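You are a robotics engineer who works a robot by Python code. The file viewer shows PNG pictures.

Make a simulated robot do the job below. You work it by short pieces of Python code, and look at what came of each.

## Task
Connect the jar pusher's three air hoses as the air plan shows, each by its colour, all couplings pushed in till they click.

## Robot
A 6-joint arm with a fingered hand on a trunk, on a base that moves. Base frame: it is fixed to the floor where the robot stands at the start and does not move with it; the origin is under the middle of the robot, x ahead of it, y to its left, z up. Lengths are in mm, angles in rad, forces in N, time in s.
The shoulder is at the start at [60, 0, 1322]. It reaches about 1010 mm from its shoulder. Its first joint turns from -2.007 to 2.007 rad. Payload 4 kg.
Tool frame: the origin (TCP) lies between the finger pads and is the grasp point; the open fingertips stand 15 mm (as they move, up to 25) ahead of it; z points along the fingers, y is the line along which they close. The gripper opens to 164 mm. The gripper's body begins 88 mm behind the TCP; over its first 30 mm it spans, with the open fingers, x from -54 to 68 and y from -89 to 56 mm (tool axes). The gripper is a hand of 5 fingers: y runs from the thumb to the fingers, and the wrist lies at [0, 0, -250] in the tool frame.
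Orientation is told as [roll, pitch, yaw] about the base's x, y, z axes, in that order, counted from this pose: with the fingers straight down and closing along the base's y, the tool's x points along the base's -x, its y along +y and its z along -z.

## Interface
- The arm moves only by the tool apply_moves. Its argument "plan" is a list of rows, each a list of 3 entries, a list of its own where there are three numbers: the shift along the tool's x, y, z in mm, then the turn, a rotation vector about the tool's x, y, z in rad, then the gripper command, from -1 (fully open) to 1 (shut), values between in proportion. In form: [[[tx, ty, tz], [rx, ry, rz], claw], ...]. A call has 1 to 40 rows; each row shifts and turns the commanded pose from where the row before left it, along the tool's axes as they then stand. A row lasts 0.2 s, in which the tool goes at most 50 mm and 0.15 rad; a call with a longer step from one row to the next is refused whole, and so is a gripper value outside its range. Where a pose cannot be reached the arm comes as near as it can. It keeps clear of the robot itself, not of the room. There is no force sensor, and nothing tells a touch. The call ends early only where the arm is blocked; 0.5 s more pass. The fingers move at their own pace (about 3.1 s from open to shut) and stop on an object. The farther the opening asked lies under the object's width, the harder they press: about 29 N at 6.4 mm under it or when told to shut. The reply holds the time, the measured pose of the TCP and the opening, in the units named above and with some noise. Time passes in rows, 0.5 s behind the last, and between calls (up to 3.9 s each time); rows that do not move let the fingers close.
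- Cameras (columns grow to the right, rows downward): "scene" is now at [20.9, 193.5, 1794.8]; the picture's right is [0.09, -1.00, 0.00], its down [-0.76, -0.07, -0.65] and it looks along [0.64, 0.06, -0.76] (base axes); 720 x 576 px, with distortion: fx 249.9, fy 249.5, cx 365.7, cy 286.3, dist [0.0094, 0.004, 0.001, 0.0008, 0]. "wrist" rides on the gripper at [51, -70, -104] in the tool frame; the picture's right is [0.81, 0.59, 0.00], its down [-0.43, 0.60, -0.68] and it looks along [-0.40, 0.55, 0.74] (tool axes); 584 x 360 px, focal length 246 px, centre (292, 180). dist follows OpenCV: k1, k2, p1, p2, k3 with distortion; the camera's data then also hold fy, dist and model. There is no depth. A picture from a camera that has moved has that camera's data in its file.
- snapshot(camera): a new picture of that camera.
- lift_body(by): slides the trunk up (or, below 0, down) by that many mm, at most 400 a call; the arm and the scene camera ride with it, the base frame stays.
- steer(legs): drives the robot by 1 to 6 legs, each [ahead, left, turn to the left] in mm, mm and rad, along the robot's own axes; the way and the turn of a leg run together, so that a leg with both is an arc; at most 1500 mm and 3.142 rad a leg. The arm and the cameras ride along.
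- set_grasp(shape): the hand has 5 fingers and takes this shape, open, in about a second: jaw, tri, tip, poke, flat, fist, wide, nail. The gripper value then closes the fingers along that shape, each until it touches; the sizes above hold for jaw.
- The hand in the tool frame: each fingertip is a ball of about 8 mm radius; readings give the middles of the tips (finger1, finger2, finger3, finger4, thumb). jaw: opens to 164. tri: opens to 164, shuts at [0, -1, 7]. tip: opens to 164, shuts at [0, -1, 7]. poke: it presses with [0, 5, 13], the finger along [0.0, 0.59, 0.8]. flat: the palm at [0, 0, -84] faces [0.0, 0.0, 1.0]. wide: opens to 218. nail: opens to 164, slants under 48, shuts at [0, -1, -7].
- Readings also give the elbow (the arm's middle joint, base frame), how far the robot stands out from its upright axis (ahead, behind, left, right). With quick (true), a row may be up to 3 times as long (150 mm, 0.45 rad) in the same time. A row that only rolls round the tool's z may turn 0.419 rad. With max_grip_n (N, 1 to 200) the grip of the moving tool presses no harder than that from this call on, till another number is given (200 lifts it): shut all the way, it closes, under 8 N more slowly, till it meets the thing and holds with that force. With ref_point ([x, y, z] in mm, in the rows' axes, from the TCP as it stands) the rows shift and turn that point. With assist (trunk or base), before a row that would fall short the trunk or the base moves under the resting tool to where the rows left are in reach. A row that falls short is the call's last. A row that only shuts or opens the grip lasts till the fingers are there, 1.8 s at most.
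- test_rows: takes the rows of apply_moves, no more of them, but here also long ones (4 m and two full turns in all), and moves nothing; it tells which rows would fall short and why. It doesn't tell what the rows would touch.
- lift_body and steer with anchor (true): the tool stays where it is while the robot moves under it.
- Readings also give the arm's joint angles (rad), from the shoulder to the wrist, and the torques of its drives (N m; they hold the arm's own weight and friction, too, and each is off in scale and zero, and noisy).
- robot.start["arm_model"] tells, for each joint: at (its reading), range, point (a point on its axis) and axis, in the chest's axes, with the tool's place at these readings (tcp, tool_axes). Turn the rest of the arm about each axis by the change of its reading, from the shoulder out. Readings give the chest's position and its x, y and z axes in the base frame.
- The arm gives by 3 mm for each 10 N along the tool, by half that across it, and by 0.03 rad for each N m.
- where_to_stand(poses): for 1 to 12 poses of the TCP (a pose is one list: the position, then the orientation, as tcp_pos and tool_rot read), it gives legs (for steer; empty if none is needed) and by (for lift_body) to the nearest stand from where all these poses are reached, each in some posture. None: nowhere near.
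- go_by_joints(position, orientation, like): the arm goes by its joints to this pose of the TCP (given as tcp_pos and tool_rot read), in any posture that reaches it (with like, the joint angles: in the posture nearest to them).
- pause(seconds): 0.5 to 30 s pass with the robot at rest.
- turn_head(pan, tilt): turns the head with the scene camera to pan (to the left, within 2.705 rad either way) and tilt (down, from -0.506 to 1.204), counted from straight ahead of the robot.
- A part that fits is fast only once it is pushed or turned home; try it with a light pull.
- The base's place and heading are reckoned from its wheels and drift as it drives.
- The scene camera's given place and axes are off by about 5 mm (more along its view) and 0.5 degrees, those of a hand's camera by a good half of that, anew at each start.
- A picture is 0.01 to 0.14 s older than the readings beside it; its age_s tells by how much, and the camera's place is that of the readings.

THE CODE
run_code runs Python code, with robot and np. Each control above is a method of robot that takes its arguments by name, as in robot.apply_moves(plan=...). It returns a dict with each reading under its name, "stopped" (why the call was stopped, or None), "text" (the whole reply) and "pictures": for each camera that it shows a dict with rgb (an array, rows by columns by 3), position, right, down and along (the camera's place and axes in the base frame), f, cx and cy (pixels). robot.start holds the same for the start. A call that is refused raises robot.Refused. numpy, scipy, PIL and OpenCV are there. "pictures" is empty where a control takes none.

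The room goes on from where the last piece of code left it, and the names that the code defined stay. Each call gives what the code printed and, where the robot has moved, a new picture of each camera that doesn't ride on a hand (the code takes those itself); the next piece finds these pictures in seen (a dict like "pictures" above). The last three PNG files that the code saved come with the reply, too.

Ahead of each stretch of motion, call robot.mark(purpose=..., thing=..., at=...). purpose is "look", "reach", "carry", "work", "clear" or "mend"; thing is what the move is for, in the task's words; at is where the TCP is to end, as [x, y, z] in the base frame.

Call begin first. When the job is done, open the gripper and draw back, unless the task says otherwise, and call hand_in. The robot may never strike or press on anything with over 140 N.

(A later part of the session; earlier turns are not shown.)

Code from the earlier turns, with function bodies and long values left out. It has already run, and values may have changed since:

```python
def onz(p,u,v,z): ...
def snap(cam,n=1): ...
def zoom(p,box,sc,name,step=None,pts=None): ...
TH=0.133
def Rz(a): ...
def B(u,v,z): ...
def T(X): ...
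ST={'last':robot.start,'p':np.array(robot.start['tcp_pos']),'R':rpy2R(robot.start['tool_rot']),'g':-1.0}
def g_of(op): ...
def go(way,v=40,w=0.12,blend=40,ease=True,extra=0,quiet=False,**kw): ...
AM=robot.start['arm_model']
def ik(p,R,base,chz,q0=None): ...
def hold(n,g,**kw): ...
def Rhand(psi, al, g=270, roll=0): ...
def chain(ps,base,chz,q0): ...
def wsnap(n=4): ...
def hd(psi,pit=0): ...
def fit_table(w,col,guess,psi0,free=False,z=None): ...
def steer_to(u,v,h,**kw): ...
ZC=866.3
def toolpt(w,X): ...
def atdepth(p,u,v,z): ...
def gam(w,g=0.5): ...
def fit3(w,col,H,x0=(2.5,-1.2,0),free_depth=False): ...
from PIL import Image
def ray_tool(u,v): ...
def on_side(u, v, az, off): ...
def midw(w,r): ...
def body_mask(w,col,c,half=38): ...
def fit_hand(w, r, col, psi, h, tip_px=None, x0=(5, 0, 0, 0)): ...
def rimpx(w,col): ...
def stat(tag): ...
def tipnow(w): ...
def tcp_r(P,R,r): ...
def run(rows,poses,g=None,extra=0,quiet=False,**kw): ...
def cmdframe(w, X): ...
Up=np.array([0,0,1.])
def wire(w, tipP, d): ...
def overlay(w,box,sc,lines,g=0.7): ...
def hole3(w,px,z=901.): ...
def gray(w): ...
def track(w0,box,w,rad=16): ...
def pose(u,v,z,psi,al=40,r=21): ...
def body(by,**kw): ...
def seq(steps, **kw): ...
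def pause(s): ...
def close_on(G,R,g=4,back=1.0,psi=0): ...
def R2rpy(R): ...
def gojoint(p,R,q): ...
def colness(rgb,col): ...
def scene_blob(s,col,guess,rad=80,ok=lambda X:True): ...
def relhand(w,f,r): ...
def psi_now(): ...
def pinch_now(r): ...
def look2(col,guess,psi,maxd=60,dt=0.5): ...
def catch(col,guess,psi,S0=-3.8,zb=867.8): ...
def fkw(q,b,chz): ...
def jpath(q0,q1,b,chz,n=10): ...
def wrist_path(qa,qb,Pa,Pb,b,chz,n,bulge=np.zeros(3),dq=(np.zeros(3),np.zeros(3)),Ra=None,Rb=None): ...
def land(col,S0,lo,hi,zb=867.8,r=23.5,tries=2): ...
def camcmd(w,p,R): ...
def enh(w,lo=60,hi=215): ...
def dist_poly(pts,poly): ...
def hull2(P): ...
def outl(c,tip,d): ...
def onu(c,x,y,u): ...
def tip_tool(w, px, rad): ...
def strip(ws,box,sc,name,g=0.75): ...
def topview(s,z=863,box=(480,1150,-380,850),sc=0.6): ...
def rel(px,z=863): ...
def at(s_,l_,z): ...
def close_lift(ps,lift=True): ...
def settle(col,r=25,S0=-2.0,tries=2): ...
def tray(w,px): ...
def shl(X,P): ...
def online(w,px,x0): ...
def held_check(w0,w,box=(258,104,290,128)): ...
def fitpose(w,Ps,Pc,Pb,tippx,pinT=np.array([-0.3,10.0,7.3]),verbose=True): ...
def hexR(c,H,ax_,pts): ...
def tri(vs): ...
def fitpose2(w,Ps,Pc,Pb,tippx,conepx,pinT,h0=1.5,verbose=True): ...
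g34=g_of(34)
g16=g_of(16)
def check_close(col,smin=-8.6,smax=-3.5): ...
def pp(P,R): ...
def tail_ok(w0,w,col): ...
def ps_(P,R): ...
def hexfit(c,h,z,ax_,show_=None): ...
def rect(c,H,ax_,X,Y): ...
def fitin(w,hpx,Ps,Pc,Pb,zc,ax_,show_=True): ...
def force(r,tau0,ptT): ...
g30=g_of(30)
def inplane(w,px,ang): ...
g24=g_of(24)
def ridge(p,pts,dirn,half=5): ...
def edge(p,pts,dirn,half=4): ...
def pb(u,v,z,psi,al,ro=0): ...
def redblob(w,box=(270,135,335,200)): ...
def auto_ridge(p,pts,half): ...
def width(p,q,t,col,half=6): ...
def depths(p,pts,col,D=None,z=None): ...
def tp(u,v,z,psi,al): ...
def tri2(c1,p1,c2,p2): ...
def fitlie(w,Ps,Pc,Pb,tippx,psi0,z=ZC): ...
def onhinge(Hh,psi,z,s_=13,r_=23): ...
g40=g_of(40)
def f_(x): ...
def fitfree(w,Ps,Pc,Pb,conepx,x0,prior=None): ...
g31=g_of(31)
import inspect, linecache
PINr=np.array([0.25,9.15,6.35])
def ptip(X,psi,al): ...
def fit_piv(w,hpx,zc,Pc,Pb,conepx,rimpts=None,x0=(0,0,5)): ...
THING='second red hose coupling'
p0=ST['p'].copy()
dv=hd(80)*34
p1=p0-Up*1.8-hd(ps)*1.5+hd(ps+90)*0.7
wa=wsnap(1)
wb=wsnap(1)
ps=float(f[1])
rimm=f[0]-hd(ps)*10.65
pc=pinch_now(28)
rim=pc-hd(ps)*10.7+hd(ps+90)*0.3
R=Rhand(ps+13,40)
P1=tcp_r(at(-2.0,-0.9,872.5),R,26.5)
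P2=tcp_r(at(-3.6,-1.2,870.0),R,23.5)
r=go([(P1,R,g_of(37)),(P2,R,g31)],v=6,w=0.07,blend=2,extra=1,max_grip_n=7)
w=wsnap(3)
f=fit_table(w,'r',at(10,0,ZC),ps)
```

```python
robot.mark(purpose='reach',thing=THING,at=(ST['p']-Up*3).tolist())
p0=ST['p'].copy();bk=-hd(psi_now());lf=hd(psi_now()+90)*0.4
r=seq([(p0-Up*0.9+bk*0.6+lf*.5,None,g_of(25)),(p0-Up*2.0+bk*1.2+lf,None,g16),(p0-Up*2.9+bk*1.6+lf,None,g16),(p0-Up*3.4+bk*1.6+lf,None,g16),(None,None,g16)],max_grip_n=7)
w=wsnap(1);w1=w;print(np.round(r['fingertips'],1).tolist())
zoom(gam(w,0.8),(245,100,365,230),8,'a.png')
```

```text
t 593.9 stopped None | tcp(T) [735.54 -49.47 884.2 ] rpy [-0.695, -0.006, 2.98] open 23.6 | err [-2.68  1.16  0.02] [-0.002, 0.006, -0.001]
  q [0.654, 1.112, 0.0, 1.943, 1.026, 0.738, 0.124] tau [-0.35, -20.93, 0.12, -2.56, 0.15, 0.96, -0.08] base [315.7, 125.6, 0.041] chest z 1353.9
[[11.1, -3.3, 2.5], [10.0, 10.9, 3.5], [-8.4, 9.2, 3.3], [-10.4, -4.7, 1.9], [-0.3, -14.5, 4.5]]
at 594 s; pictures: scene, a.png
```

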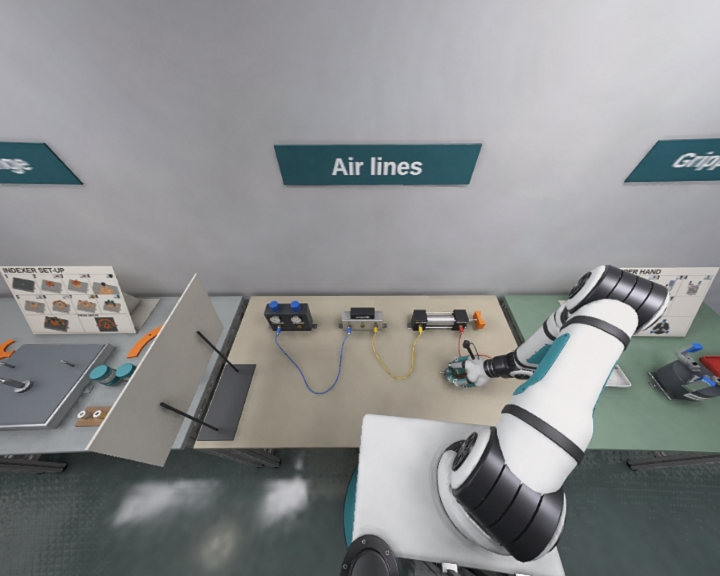

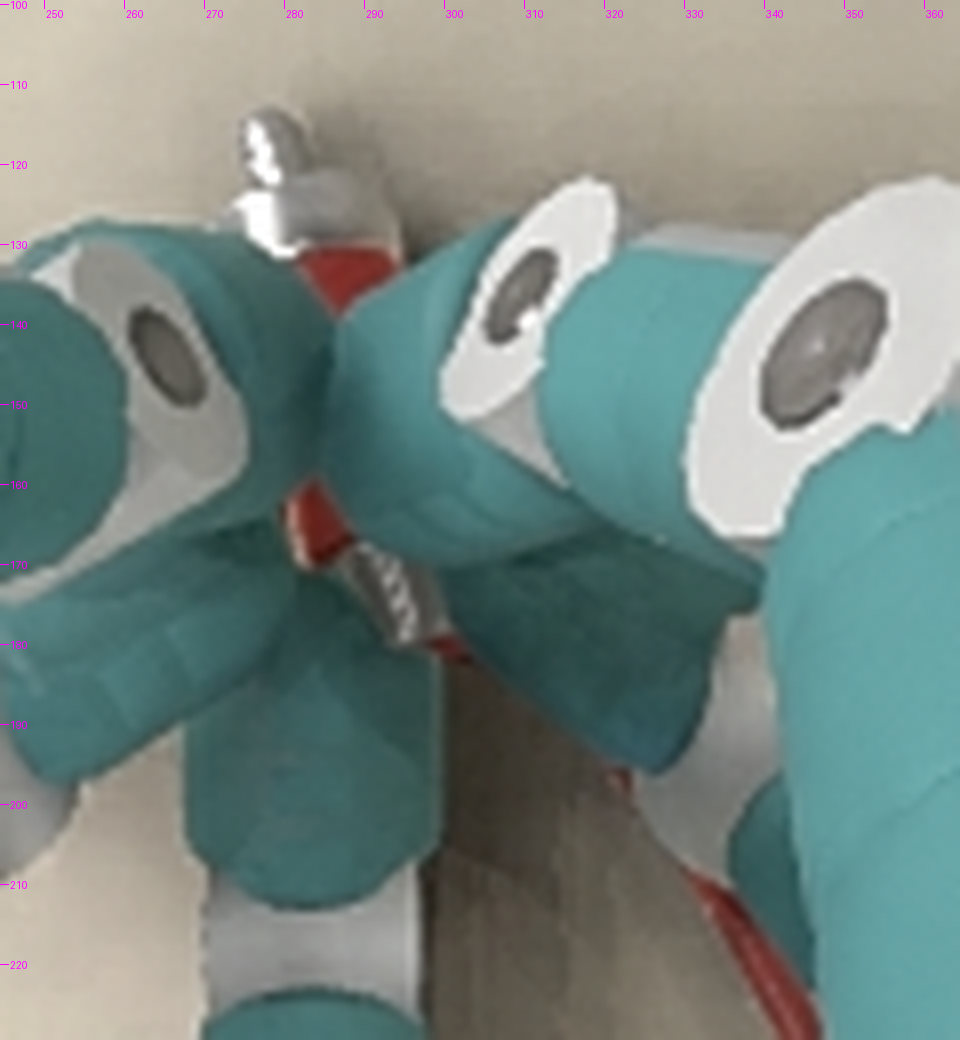

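```python
robot.mark(purpose='carry',thing=THING,at=(ST['p']+Up*30).tolist())
r=hold(2,1.0,max_grip_n=7);print(np.round(r['fingertips'],1).tolist());w1=wsnap(1)
R2=Rhand(psi_now(),46);P2=ST['p']+ST['R']@PINr+Up*28+hd(70)*10
r=go([(P2-R2@PINr,R2,1.0)],v=10,w=0.04,max_grip_n=7);print(np.round(r['fingertips'],1).tolist())
w=wsnap(4)
strip([w1,w],(250,95,360,225),7,'a.png');zoom(gam(w,0.7),(260,100,315,190),12,'b.png',step=5)
```

```text
t 599.5 stopped None | tcp(T) [735.52 -49.57 884.3 ] rpy [-0.695, -0.006, 2.98] open 18.1 | err [-2.7   1.06  0.12] [-0.002, 0.006, -0.001]
  q [0.654, 1.112, 0.0, 1.943, 1.026, 0.738, 0.124] tau [-0.25, -20.76, 0.55, -2.68, 0.15, 0.93, -0.09] base [315.7, 125.6, 0.041] chest z 1353.9
[[8.8, -2.4, 3.1], [10.0, 9.9, 4.9], [-9.0, 9.0, 4.4], [-9.7, -3.5, 2.8], [-0.5, -12.8, 4.4]]
t 601.1 stopped None | tcp(T) [738.5  -40.89 911.4 ] rpy [-0.8, -0.007, 2.988] open 17.9 | err [-2.81  1.44 -1.03] [-0.002, 0.007, 0.007]
  q [0.677, 1.086, 0.0, 1.944, 0.997, 0.857, 0.136] tau [0.05, -20.84, 0.28, -2.76, 0.1, 1.16, -0.05] base [315.7, 125.6, 0.041] chest z 1353.9
[[8.8, -2.4, 3.1], [10.0, 9.9, 4.9], [-9.0, 9.0, 4.4], [-9.7, -3.5, 2.8], [-0.5, -12.8, 4.4]]
at 602 s; pictures: scene, a.png, b.png
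```

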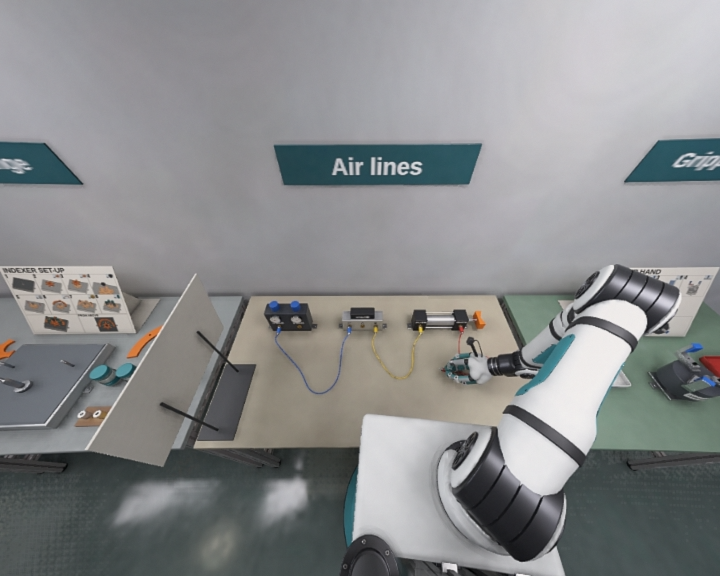

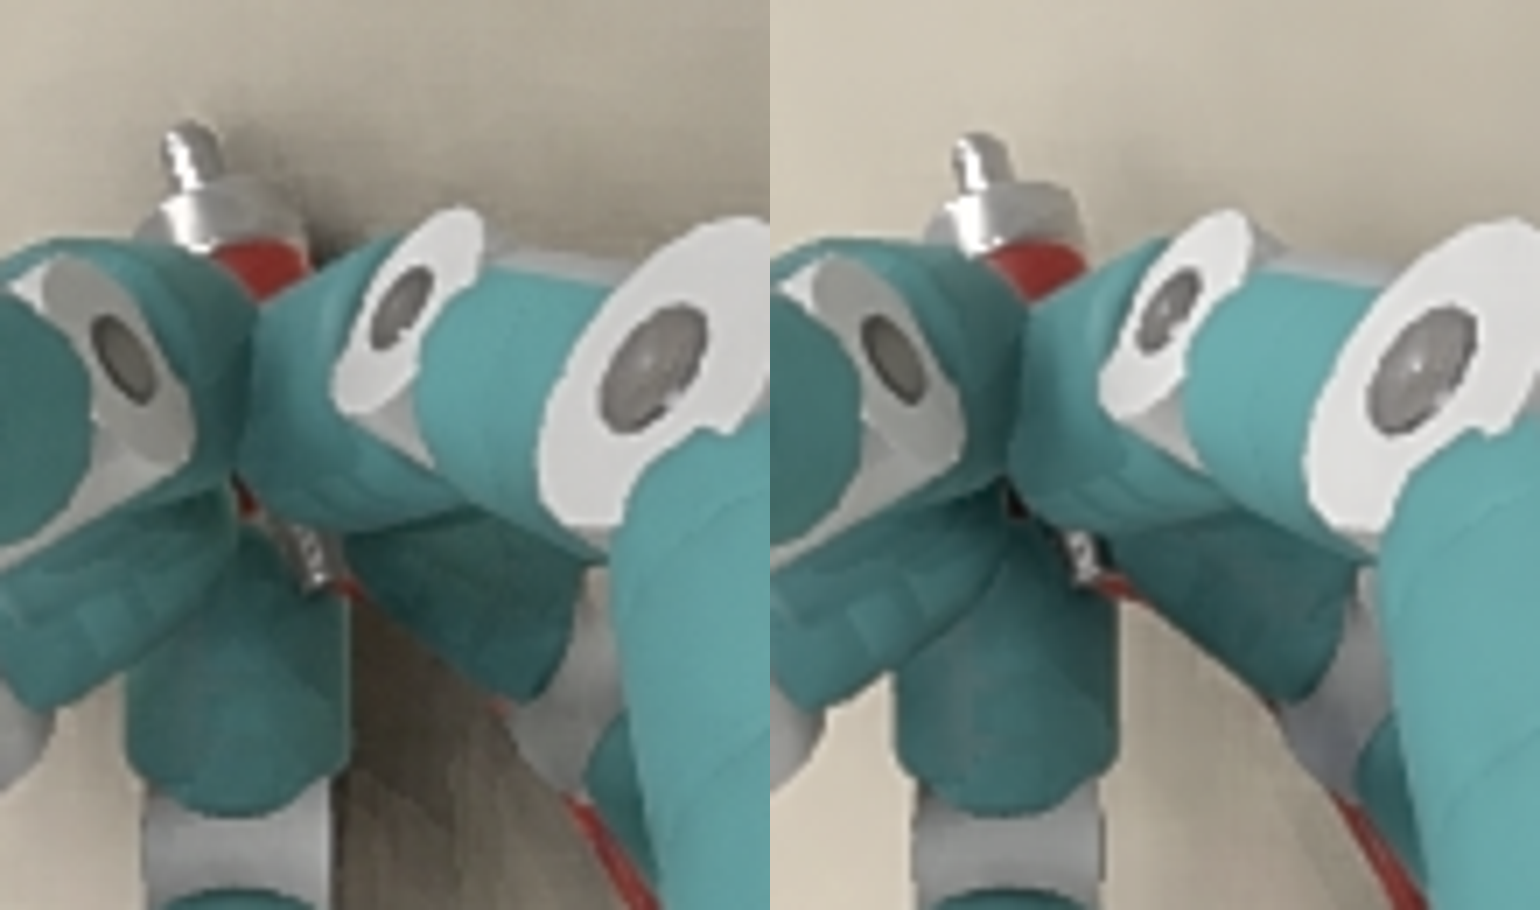

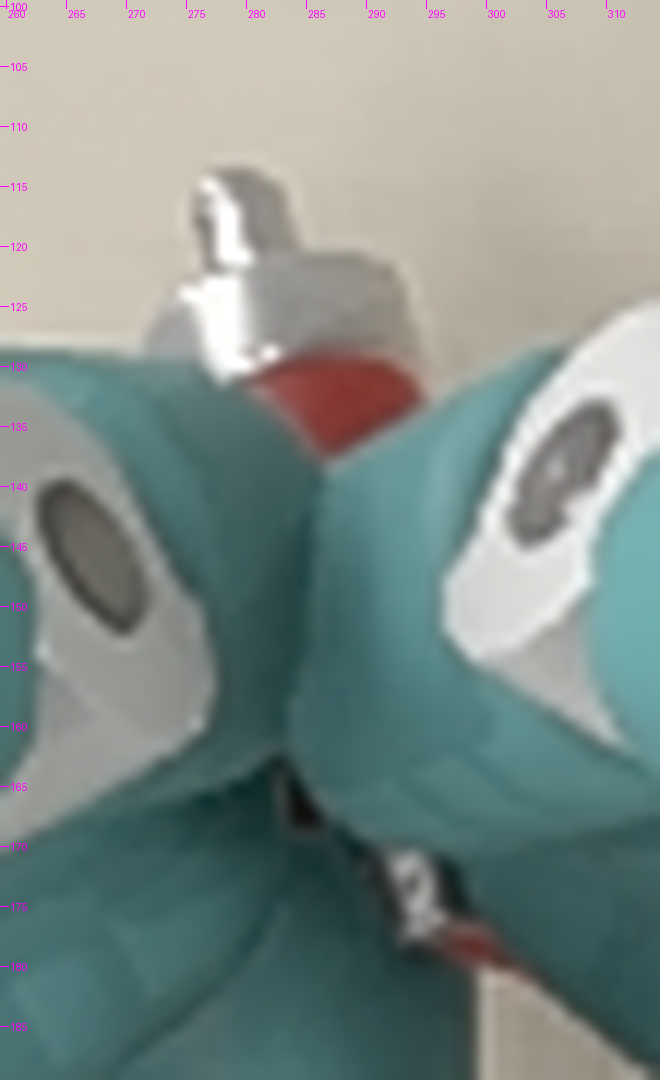

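```python
PINr=np.array([0.5,9.45,4.65]);Wr2=w
Ps=[(275.5,117),(276.3,114.6),(279,113.3),(281.7,114.2),(283.4,116.5),(284.3,119.7),(276.2,121)]
Pc=[(271.6,127.8),(272.8,125.3),(275,123.2),(286,120.2),(289.5,120.4),(292,121.6),(293.4,124.5),(294.3,128.5)]
Pb=[(294.9,132.3),(283.8,168.3)]
for h0 in (-2,0,2):
    o=fitpose2(w,Ps,Pc,Pb,(279.6,117.3),(295.3,177),PINr,h0=h0)
o=fitpose2(w,Ps,Pc,Pb,(279.6,117.3),(295.3,177),PINr,h0=0)
c=camcmd(w,ST['p'],ST['R'])
Image.fromarray(overlay(c,(260,100,315,190),12,wire(c,o['tip'],o['d']))).save('a.png')
print(psi_now(),ST['last']['stands out'])
```

```text
{'tip': array([754.77,  -5.81, 892.12]), 'd': array([ 0.32,  0.91, -0.25]), 'head': np.float64(70.5), 'pitch': np.float64(-14.3), 'ahead': np.float64(43.3), 'lat': np.float64(-0.1), 'h': np.float64(-0.5), 'tipT': array([  2.34, -12.38,  42.06]), 'dT': array([ 0.05, -0.49,  0.87]), 'res': array([ 0. , -0.1,  0.1,  0.2, -0.1, -0.1, -0.2,  0.4,  0. , -0.1,  0.1,
       -0.2, -0.2,  0.1,  0.4, -0. ,  0.7,  0.3, -1. ])} cost 1.1
{'tip': array([754.73,  -5.57, 891.75]), 'd': array([ 0.33,  0.91, -0.24]), 'head': np.float64(70.3), 'pitch': np.float64(-13.9), 'ahead': np.float64(43.6), 'lat': np.float64(-0.4), 'h': np.float64(0.2), 'tipT': array([  2.22, -12.27,  42.47]), 'dT': array([ 0.05, -0.5 ,  0.86]), 'res': array([ 0. , -0.1,  0.2,  0.2, -0.1, -0.1, -0.2,  0.4, -0. , -0.2,  0.1,
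       -0.2, -0.3,  0.1,  0.4, -0.1,  0.7,  0.3, -1. ])} cost 1.03
{'tip': array([754.68,  -5.33, 891.39]), 'd': array([ 0.33,  0.91, -0.23]), 'head': np.float64(70.1), 'pitch': np.float64(-13.5), 'ahead': np.float64(43.9), 'lat': np.float64(-0.7), 'h': np.float64(0.8), 'tipT': array([  2.11, -12.16,  42.87]), 'dT': array([ 0.05, -0.51,  0.86]), 'res': array([ 0. , -0. ,  0.2,  0.3, -0.1, -0.1, -0.2,  0.3, -0. , -0.3,  0. ,
       -0.3, -0.3,  0.1,  0.4, -0.1,  0.6,  0.3, -1. ])} cost 1.07
{'tip': array([754.73,  -5.57, 891.75]), 'd': array([ 0.33,  0.91, -0.24]), 'head': np.float64(70.3), 'pitch': np.float64(-13.9), 'ahead': np.float64(43.6), 'lat': np.float64(-0.4), 'h': np.float64(0.2), 'tipT': array([  2.22, -12.27,  42.47]), 'dT': array([ 0.05, -0.5 ,  0.86]), 'res': array([ 0. , -0.1,  0.2,  0.2, -0.1, -0.1, -0.2,  0.4, -0. , -0.2,  0.1,
       -0.2, -0.3,  0.1,  0.4, -0.1,  0.7,  0.3, -1. ])} cost 1.03
73.20428919993847 [485.0, 348.0, 314.0, 318.0]
at 602 s; pictures: a.png
```

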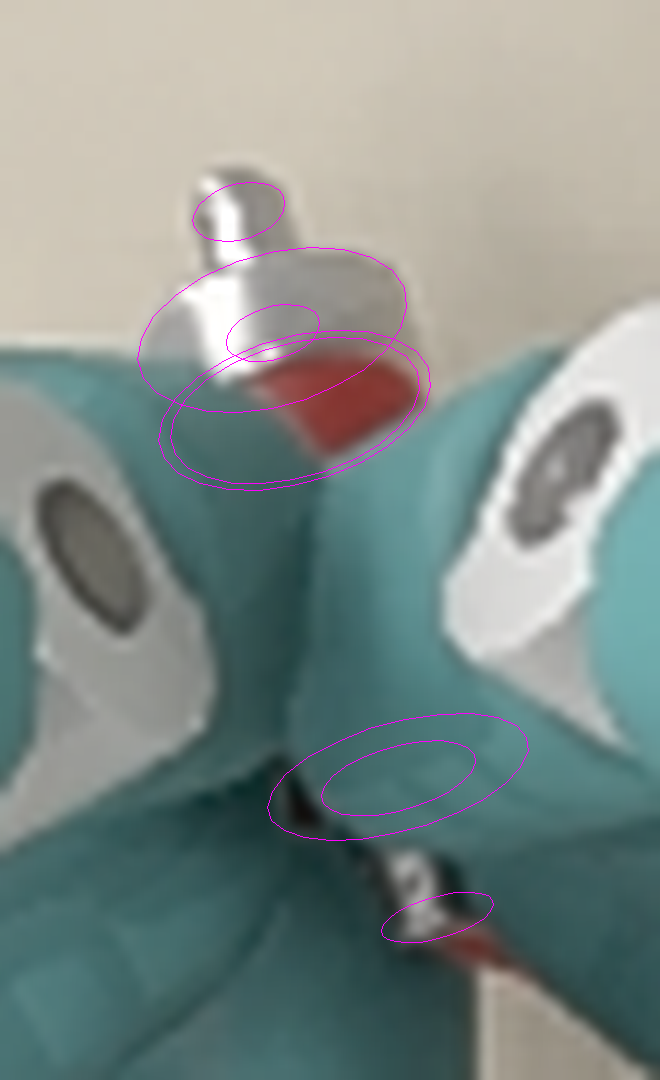

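```python
tipT=np.array([2.2,-12.3,42.3]);dT=np.array([0.05,-0.5,0.865]);dT/=np.linalg.norm(dT)
HA=B(933,282,904);dA=hd(-1);LA=hd(89)
cz=ST['last']['chest position'][2];q0=ST['last']['joint angles']
for (u,v,h) in [(330,380,-0.094),(330,410,-0.094),(310,410,-0.094),(310,440,-0.094),(290,450,-0.094),(330,450,-0.094),(310,480,-0.094)]:
    bb=[*B(u,v,0)[:2],TH+h];out=[]
    for psi,al in ((2,60),(-2,60),(2,52)):
        P,Rr,_=ptip(HA+dA*22,psi,al);q,e,l,pts=ik(P,Rr,bb,cz,[0.4,1.08,0,2.08,2.7,0.9,0])
        P,Rr,_=ptip(HA-dA*15,psi,al);q2,e2,l2,pts=ik(P,Rr,bb,cz,q)
        out.append((q.round(2).tolist(),l,l2))
    print(u,v,out)
print([AM['range'][i] for i in range(7)])
import re
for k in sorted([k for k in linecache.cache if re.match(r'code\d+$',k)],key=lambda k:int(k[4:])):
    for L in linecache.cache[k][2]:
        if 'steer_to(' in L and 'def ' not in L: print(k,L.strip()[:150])
```

```text
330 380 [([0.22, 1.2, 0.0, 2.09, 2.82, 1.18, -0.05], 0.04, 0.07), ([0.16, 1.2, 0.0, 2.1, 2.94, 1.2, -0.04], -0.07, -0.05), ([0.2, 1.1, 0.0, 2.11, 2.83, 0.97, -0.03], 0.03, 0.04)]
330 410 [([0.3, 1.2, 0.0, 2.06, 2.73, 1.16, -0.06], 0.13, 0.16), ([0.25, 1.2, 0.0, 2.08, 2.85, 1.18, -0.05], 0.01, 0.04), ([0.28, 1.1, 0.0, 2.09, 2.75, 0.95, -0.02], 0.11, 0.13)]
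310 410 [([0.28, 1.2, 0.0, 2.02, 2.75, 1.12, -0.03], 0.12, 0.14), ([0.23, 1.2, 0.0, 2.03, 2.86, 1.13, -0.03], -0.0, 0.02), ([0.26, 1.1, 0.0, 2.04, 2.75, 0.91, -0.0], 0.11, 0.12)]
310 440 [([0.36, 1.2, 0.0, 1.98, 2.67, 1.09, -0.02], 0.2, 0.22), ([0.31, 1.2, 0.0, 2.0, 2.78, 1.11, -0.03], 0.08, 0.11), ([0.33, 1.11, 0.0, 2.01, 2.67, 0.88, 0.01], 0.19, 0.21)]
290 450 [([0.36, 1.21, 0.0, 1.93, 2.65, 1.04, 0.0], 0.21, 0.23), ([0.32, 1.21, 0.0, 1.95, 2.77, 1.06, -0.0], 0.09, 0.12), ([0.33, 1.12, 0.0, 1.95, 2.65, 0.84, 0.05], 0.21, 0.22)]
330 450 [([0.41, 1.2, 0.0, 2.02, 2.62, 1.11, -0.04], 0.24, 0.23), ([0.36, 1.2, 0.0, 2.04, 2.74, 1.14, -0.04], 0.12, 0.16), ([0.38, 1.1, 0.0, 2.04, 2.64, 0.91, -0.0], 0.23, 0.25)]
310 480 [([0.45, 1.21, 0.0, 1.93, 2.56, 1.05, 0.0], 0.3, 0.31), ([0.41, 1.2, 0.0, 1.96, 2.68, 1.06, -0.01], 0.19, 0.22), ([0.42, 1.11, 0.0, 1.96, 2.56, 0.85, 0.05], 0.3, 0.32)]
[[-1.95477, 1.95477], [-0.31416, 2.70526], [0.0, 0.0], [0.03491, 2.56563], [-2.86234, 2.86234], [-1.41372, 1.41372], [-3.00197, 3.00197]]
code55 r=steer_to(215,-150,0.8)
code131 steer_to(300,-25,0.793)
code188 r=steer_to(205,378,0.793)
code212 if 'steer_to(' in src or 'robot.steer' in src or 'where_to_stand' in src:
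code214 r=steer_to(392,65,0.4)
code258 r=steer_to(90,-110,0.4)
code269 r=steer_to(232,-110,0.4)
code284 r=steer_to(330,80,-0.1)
at 602 s; pictures: none, as the robot has not moved
```

```python
s=snap('scene',3)
b=ST['last']['robot x, y, heading']
for z in (1200,1260,1322):
    for px in [(363,415),(358,500)]:
        X=onz(s,*px,z);print(z,px,(Rz(-b[2])@(X-[b[0],b[1],0])).round())
for px in [(196,274),(86,449),(163,465)]:
    print(px,T(onz(s,*px,1304)).round(),T(onz(s,*px,1000)).round())
zoom(s,(60,250,560,576),3,'a.png')
```

```text
1200 (363, 415) [ 167.  209. 1200.]
1200 (358, 500) [  21.  205. 1200.]
1260 (363, 415) [ 153.  207. 1260.]
1260 (358, 500) [  22.  203. 1260.]
1322 (363, 415) [ 139.  205. 1322.]
1322 (358, 500) [  22.  202. 1322.]
(196, 274) [ 860.  754. 1304.] [1146. 1035. 1000.]
(86, 449) [ 442.  757. 1304.] [ 485. 1041. 1000.]
(163, 465) [ 417.  613. 1304.] [ 445.  812. 1000.]
at 604 s; pictures: a.png
```

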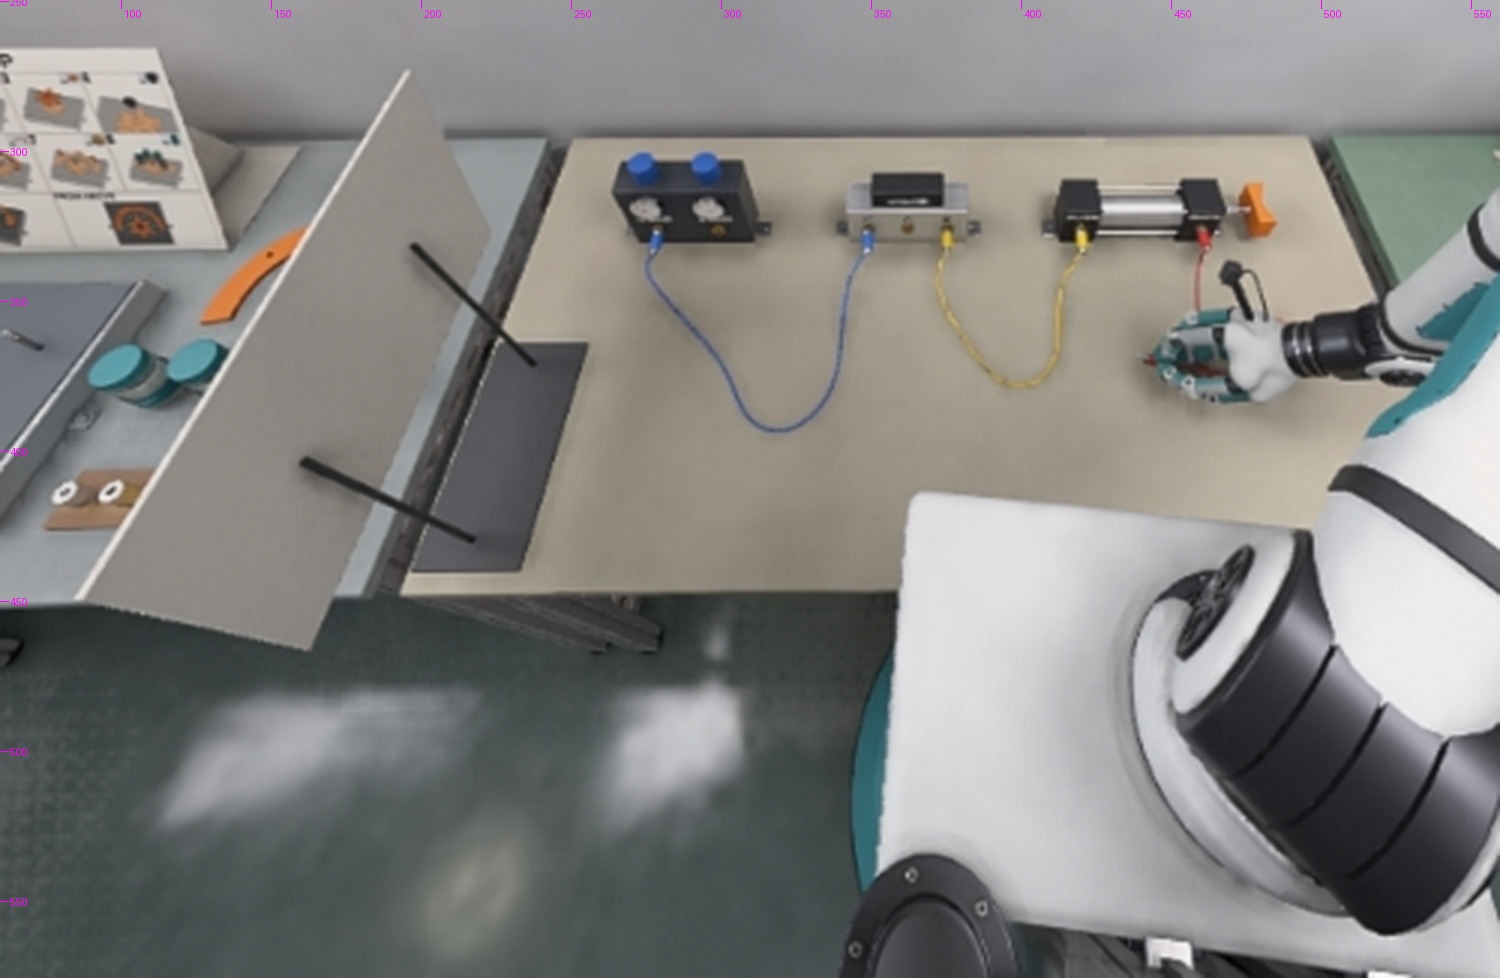

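```python
def ppin(X,psi,al): Rr=Rhand(psi,al);return (np.array(X)-Rr@PINr,Rr,None)
way=[ppin(B(765,-35,960),68,50),ppin(B(850,-50,995),45,55)]
b=ST['last']['robot x, y, heading']
for x in chain([(ST['p'],ST['R'])]+[a[:2] for a in way],b,cz,q0): print(x)
robot.mark(purpose='carry',thing=THING,at=way[-1][0].tolist())
r=go(way,v=20,w=0.08,blend=40,max_grip_n=7);print(np.round(r['fingertips'],1).tolist())
w=wsnap(1);s=snap('scene',2)
zoom(gam(w,0.8),(0,0,584,360),2,'a.png');zoom(s,(380,290,560,420),7,'b.png');strip([Wr2,w],(250,95,340,200),7,'c.png')
```

```text
([0.66, 0.97, 0.0, 2.01, 1.08, 0.94, 0.2], 'minlim', 0.47, 'jump', 0.01, 'err', 0, 'elbow', [616.0, -137.0, 1523.0], 'wrist', [694.0, -210.0, 1131.0])
([0.61, 0.91, 0.0, 2.04, 1.52, 0.96, 0.23], 'minlim', 0.46, 'jump', 0.04, 'err', 0, 'elbow', [619.0, -120.0, 1539.0], 'wrist', [706.0, -193.0, 1149.0])
t 606.6 stopped None | tcp(T) [ 849.59  -45.36 1002.2 ] rpy [-0.955, -0.008, 2.49] open 17.9 | err [-1.2   3.14 -3.21] [0.001, 0.009, 0.001]
  q [0.609, 0.911, 0.0, 2.054, 1.524, 0.953, 0.225] tau [-0.55, -20.78, 0.31, -3.58, 0.31, 1.1, -0.07] base [315.7, 125.6, 0.041] chest z 1353.9
[[8.8, -2.4, 3.1], [10.0, 9.9, 4.9], [-9.0, 9.0, 4.4], [-9.7, -3.5, 2.8], [-0.5, -12.8, 4.4]]
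at 607 s; pictures: scene, a.png, b.png, c.png
```

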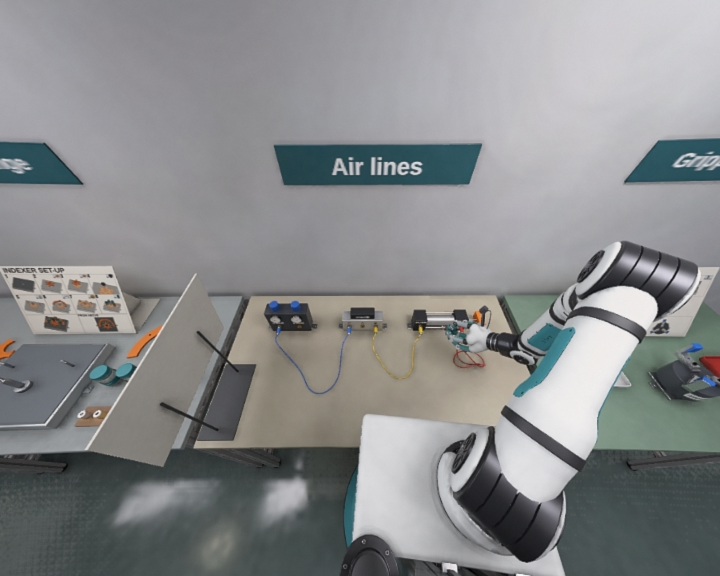

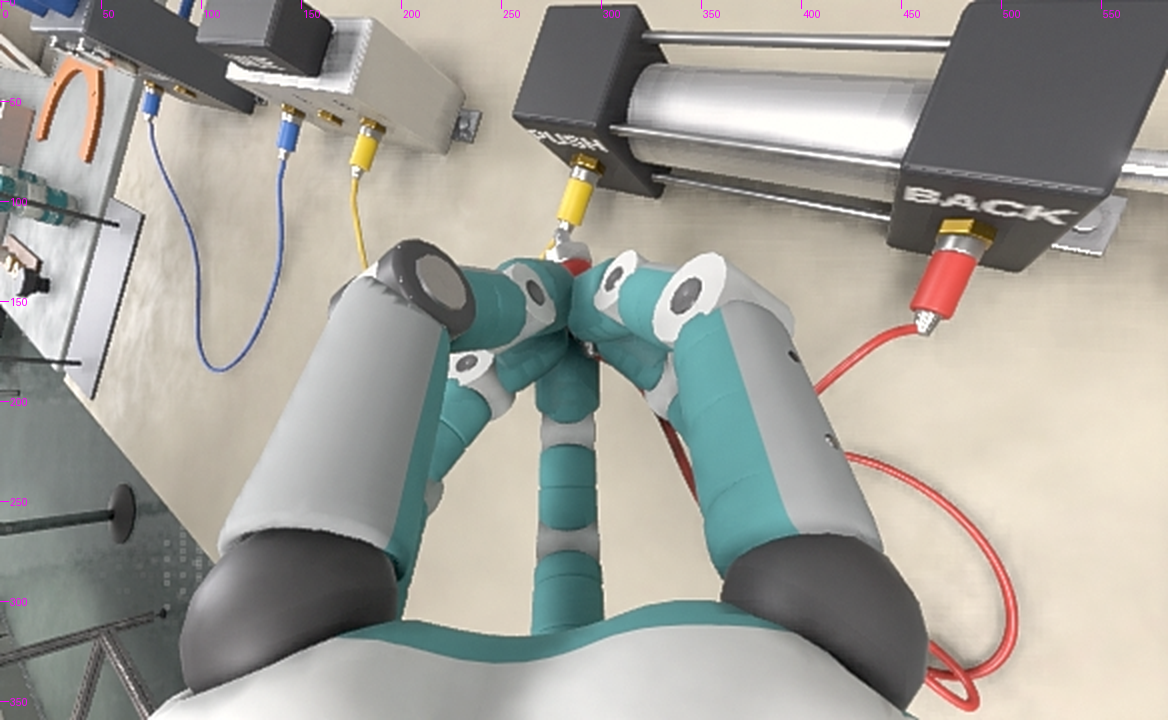

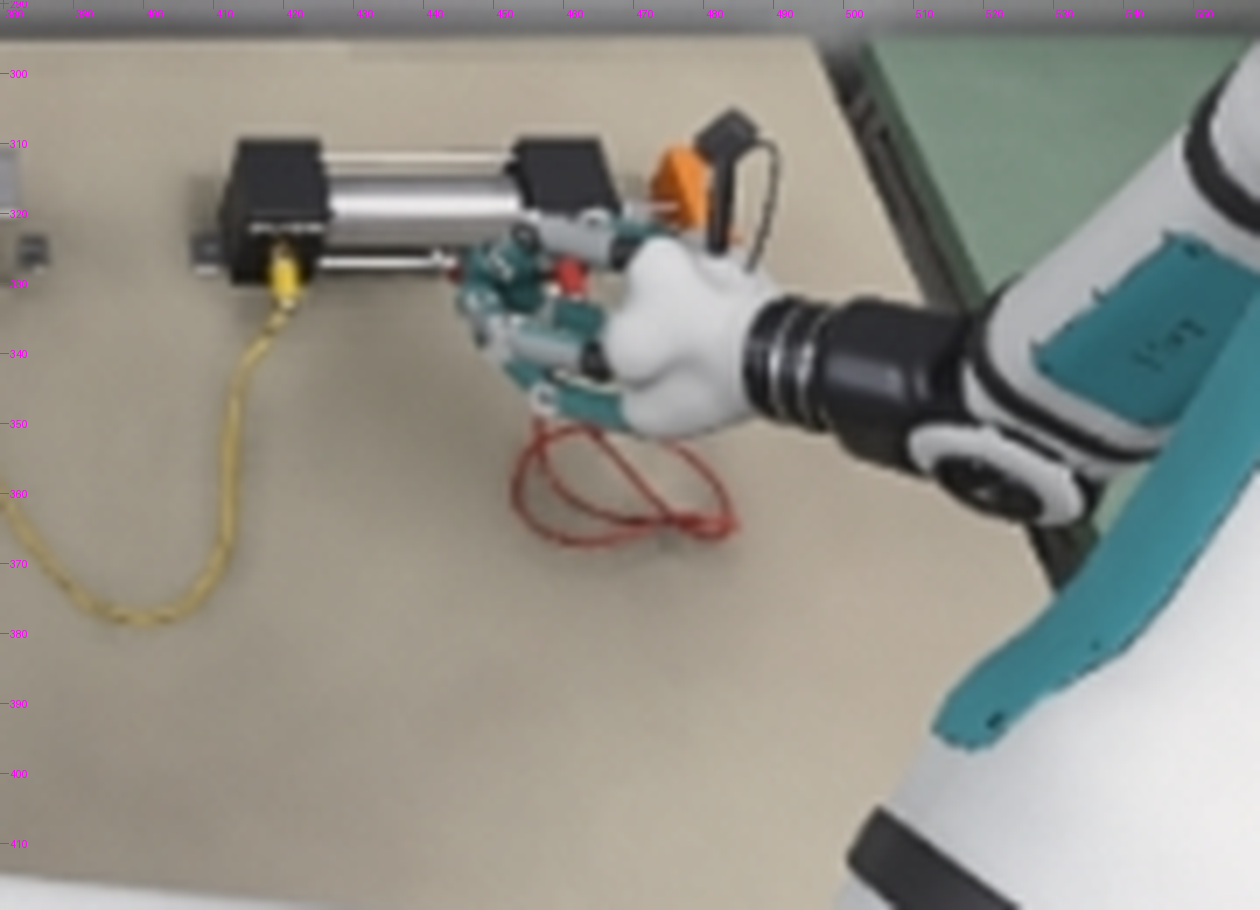

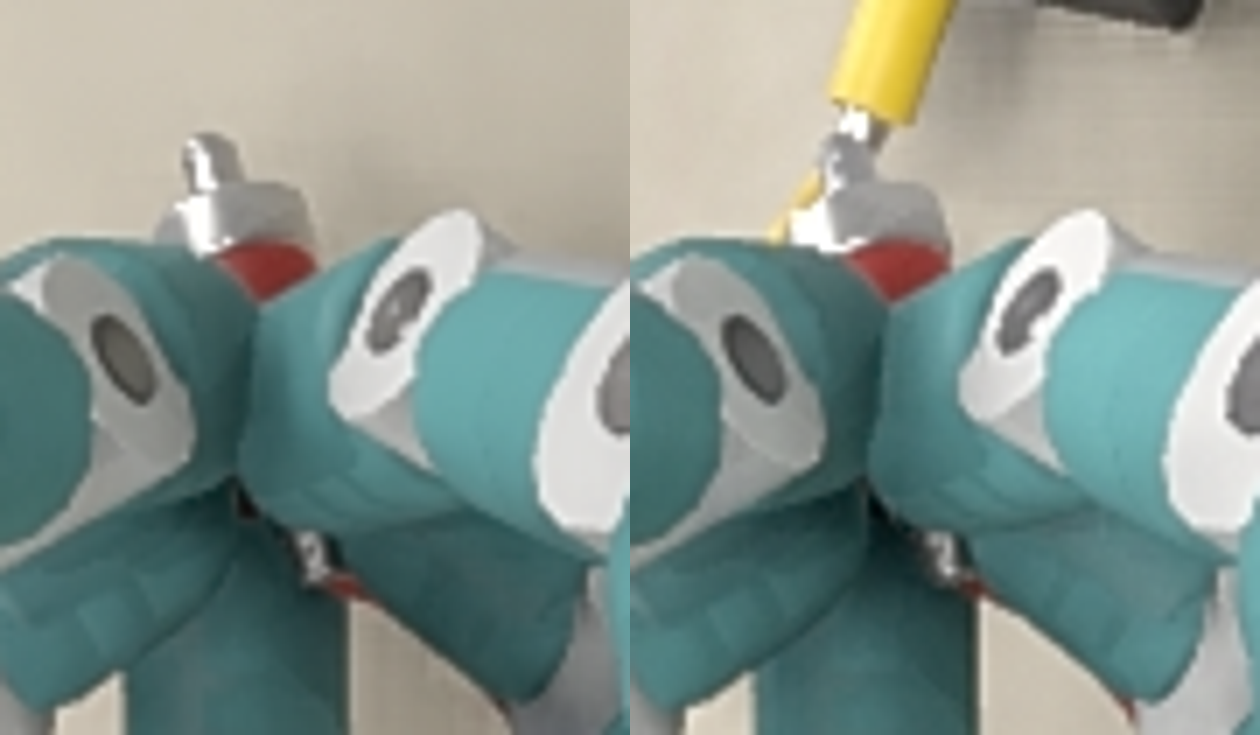

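```python
robot.mark(purpose='carry',thing=THING,at=B(825,300,1005).tolist())
tau0=np.array(r['joint torques'])
r=steer_to(315,260,-0.094);print(np.round(r['fingertips'],1).tolist(),force(r,tau0,PINr)[0])
w=wsnap(1);s=snap('scene',2)
zoom(gam(w,0.8),(0,0,584,360),2,'a.png');zoom(s,(400,290,600,420),7,'b.png');strip([Wr2,w],(250,95,340,200),7,'c.png')
```

```text
t 614.2 stopped None | tcp(T) [ 835.51  131.47 1002.9 ] rpy [-0.955, -0.008, 2.49] open 17.9 | err [-1.77  9.58 -2.51] [0.001, 0.009, 0.004]
  q [0.609, 0.911, 0.0, 2.054, 1.524, 0.953, 0.222] tau [0.04, -20.9, 0.37, -3.66, 0.26, 1.21, -0.15] base [279.9, 294.3, 0.038] chest z 1352.6
  base(T) [316.45 254.58   0.  ] -0.095
[[8.8, -2.4, 3.1], [10.0, 9.9, 4.9], [-9.0, 9.0, 4.4], [-9.7, -3.5, 2.8], [-0.5, -12.8, 4.4]] [-1.  -0.6  1.2]
at 615 s; pictures: scene, a.png, b.png, c.png
```

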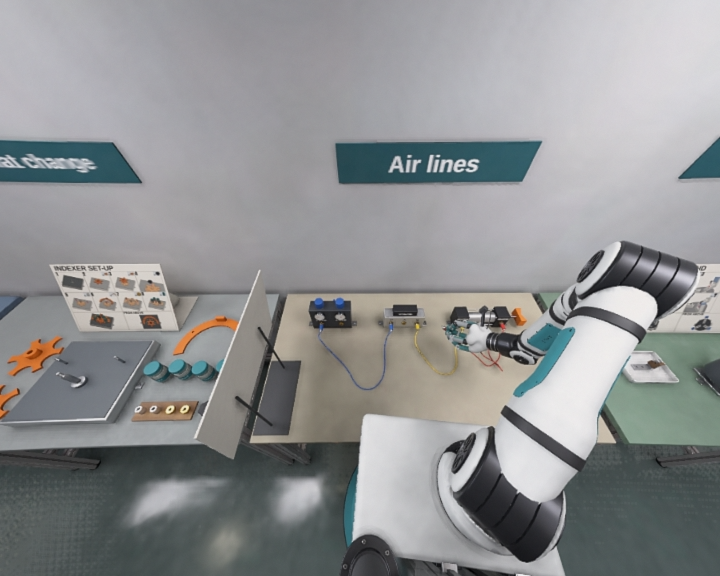

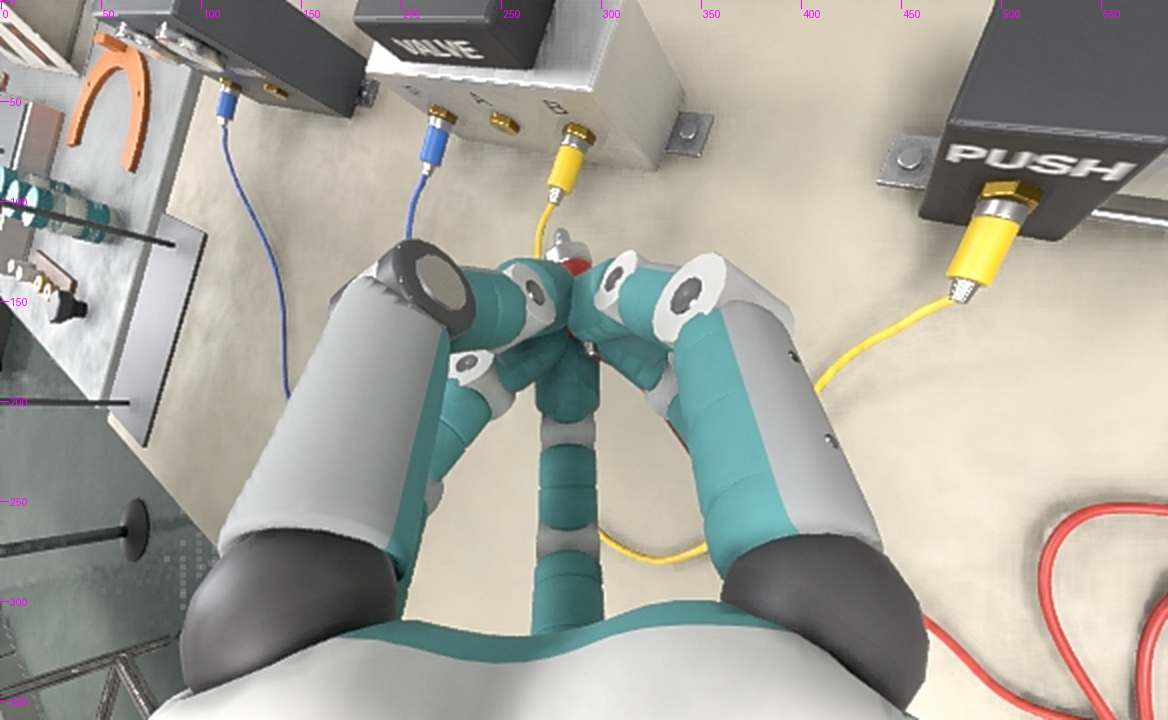

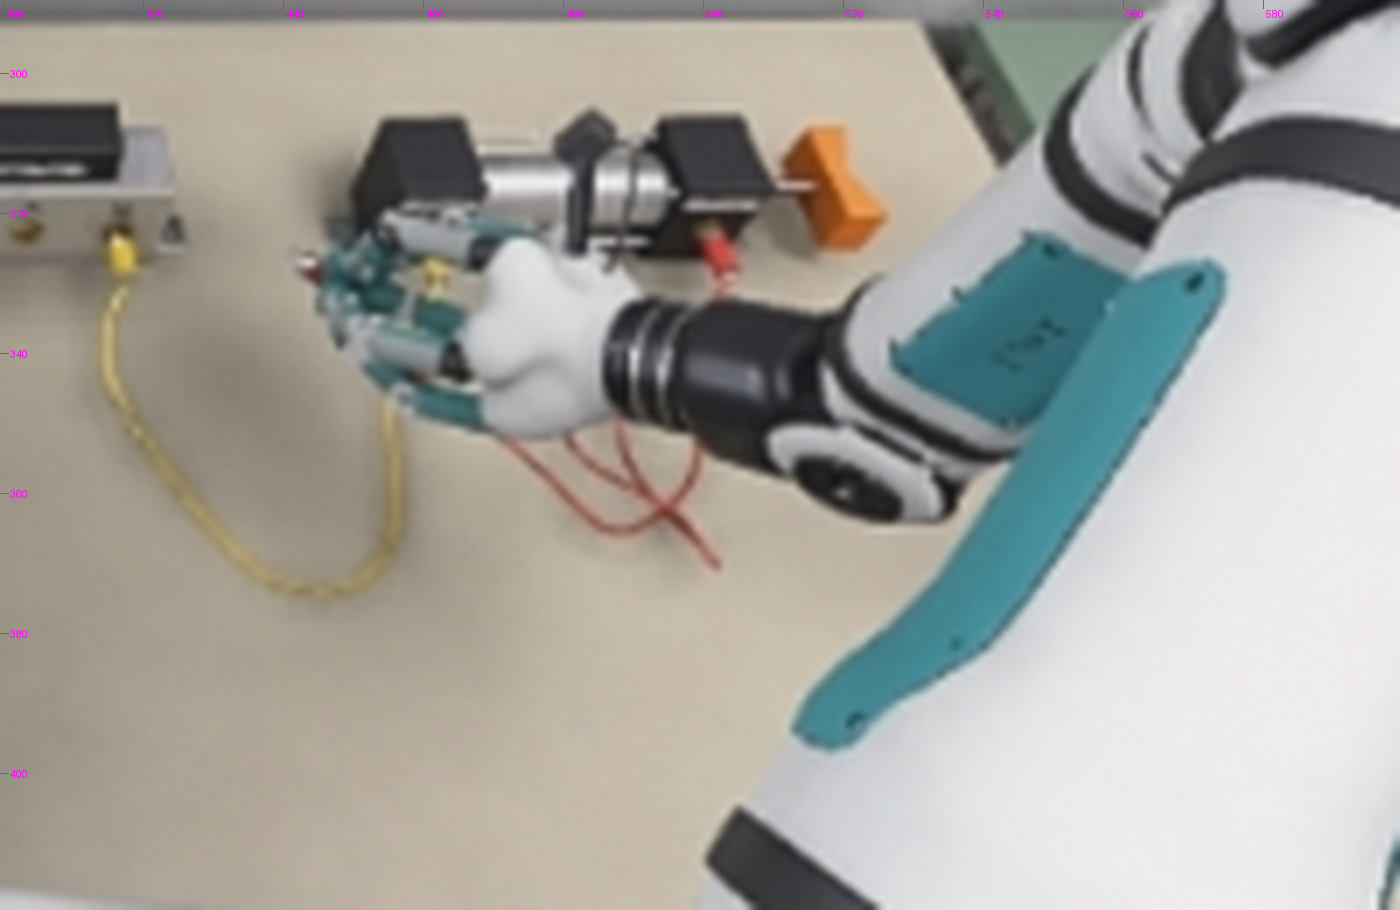

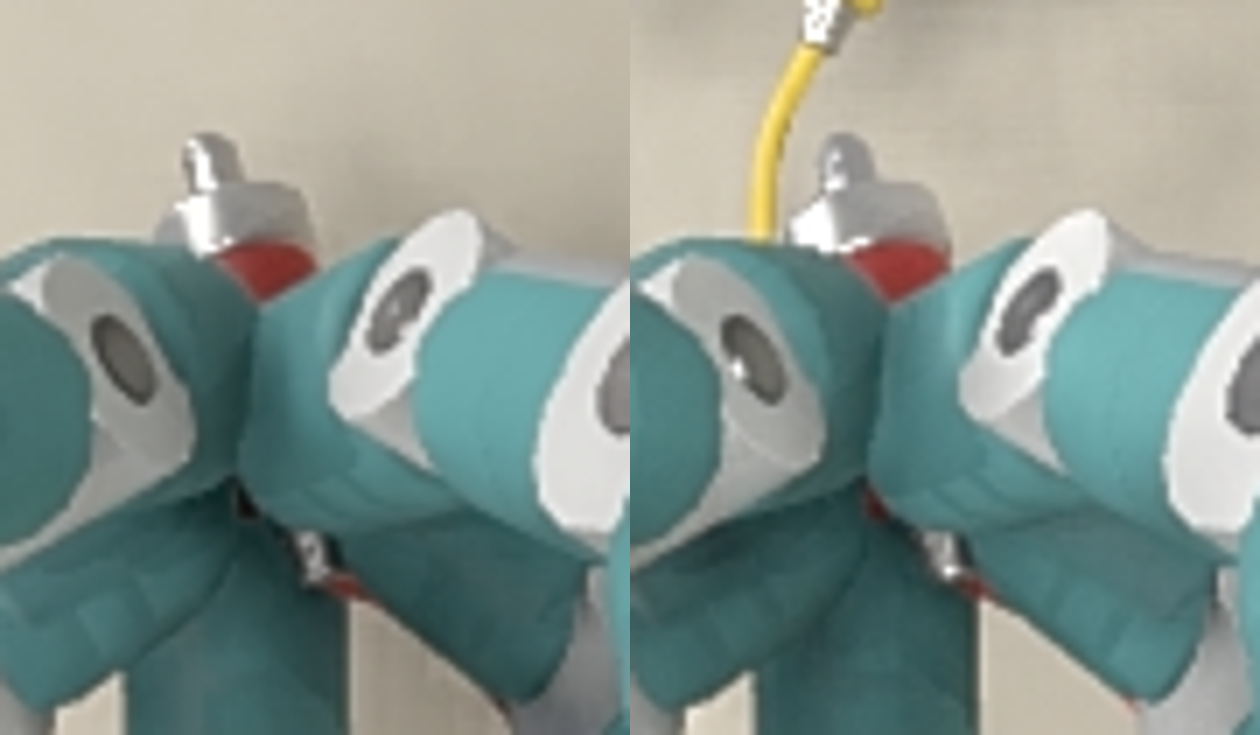

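```python
robot.mark(purpose='carry',thing=THING,at=B(825,300,1005).tolist())
r=steer_to(305,428,-0.094);print(np.round(r['fingertips'],1).tolist(),force(r,tau0,PINr)[0])
w=wsnap(3);s=snap('scene',3);Wv=w
zoom(gam(w,0.8),(0,0,584,360),2,'a.png');zoom(s,(400,290,600,420),7,'b.png');strip([Wr2,w],(250,95,340,200),7,'c.png')
```

```text
t 621.6 stopped None | tcp(T) [ 824.8   305.52 1002.  ] rpy [-0.955, -0.008, 2.488] open 17.9 | err [-4.95  7.82 -3.41] [0.001, 0.009, -0.0]
  q [0.609, 0.911, 0.0, 2.054, 1.524, 0.953, 0.223] tau [0.02, -20.21, 0.34, -3.79, 0.21, 1.26, -0.08] base [249.0, 466.5, 0.04] chest z 1353.8
  base(T) [308.66 429.36   0.  ] -0.093
[[8.8, -2.4, 3.1], [10.0, 9.9, 4.9], [-9.0, 9.0, 4.4], [-9.7, -3.5, 2.8], [-0.5, -12.8, 4.4]] [-0.6 -0.1  0.7]
at 622 s; pictures: scene, a.png, b.png, c.png
```

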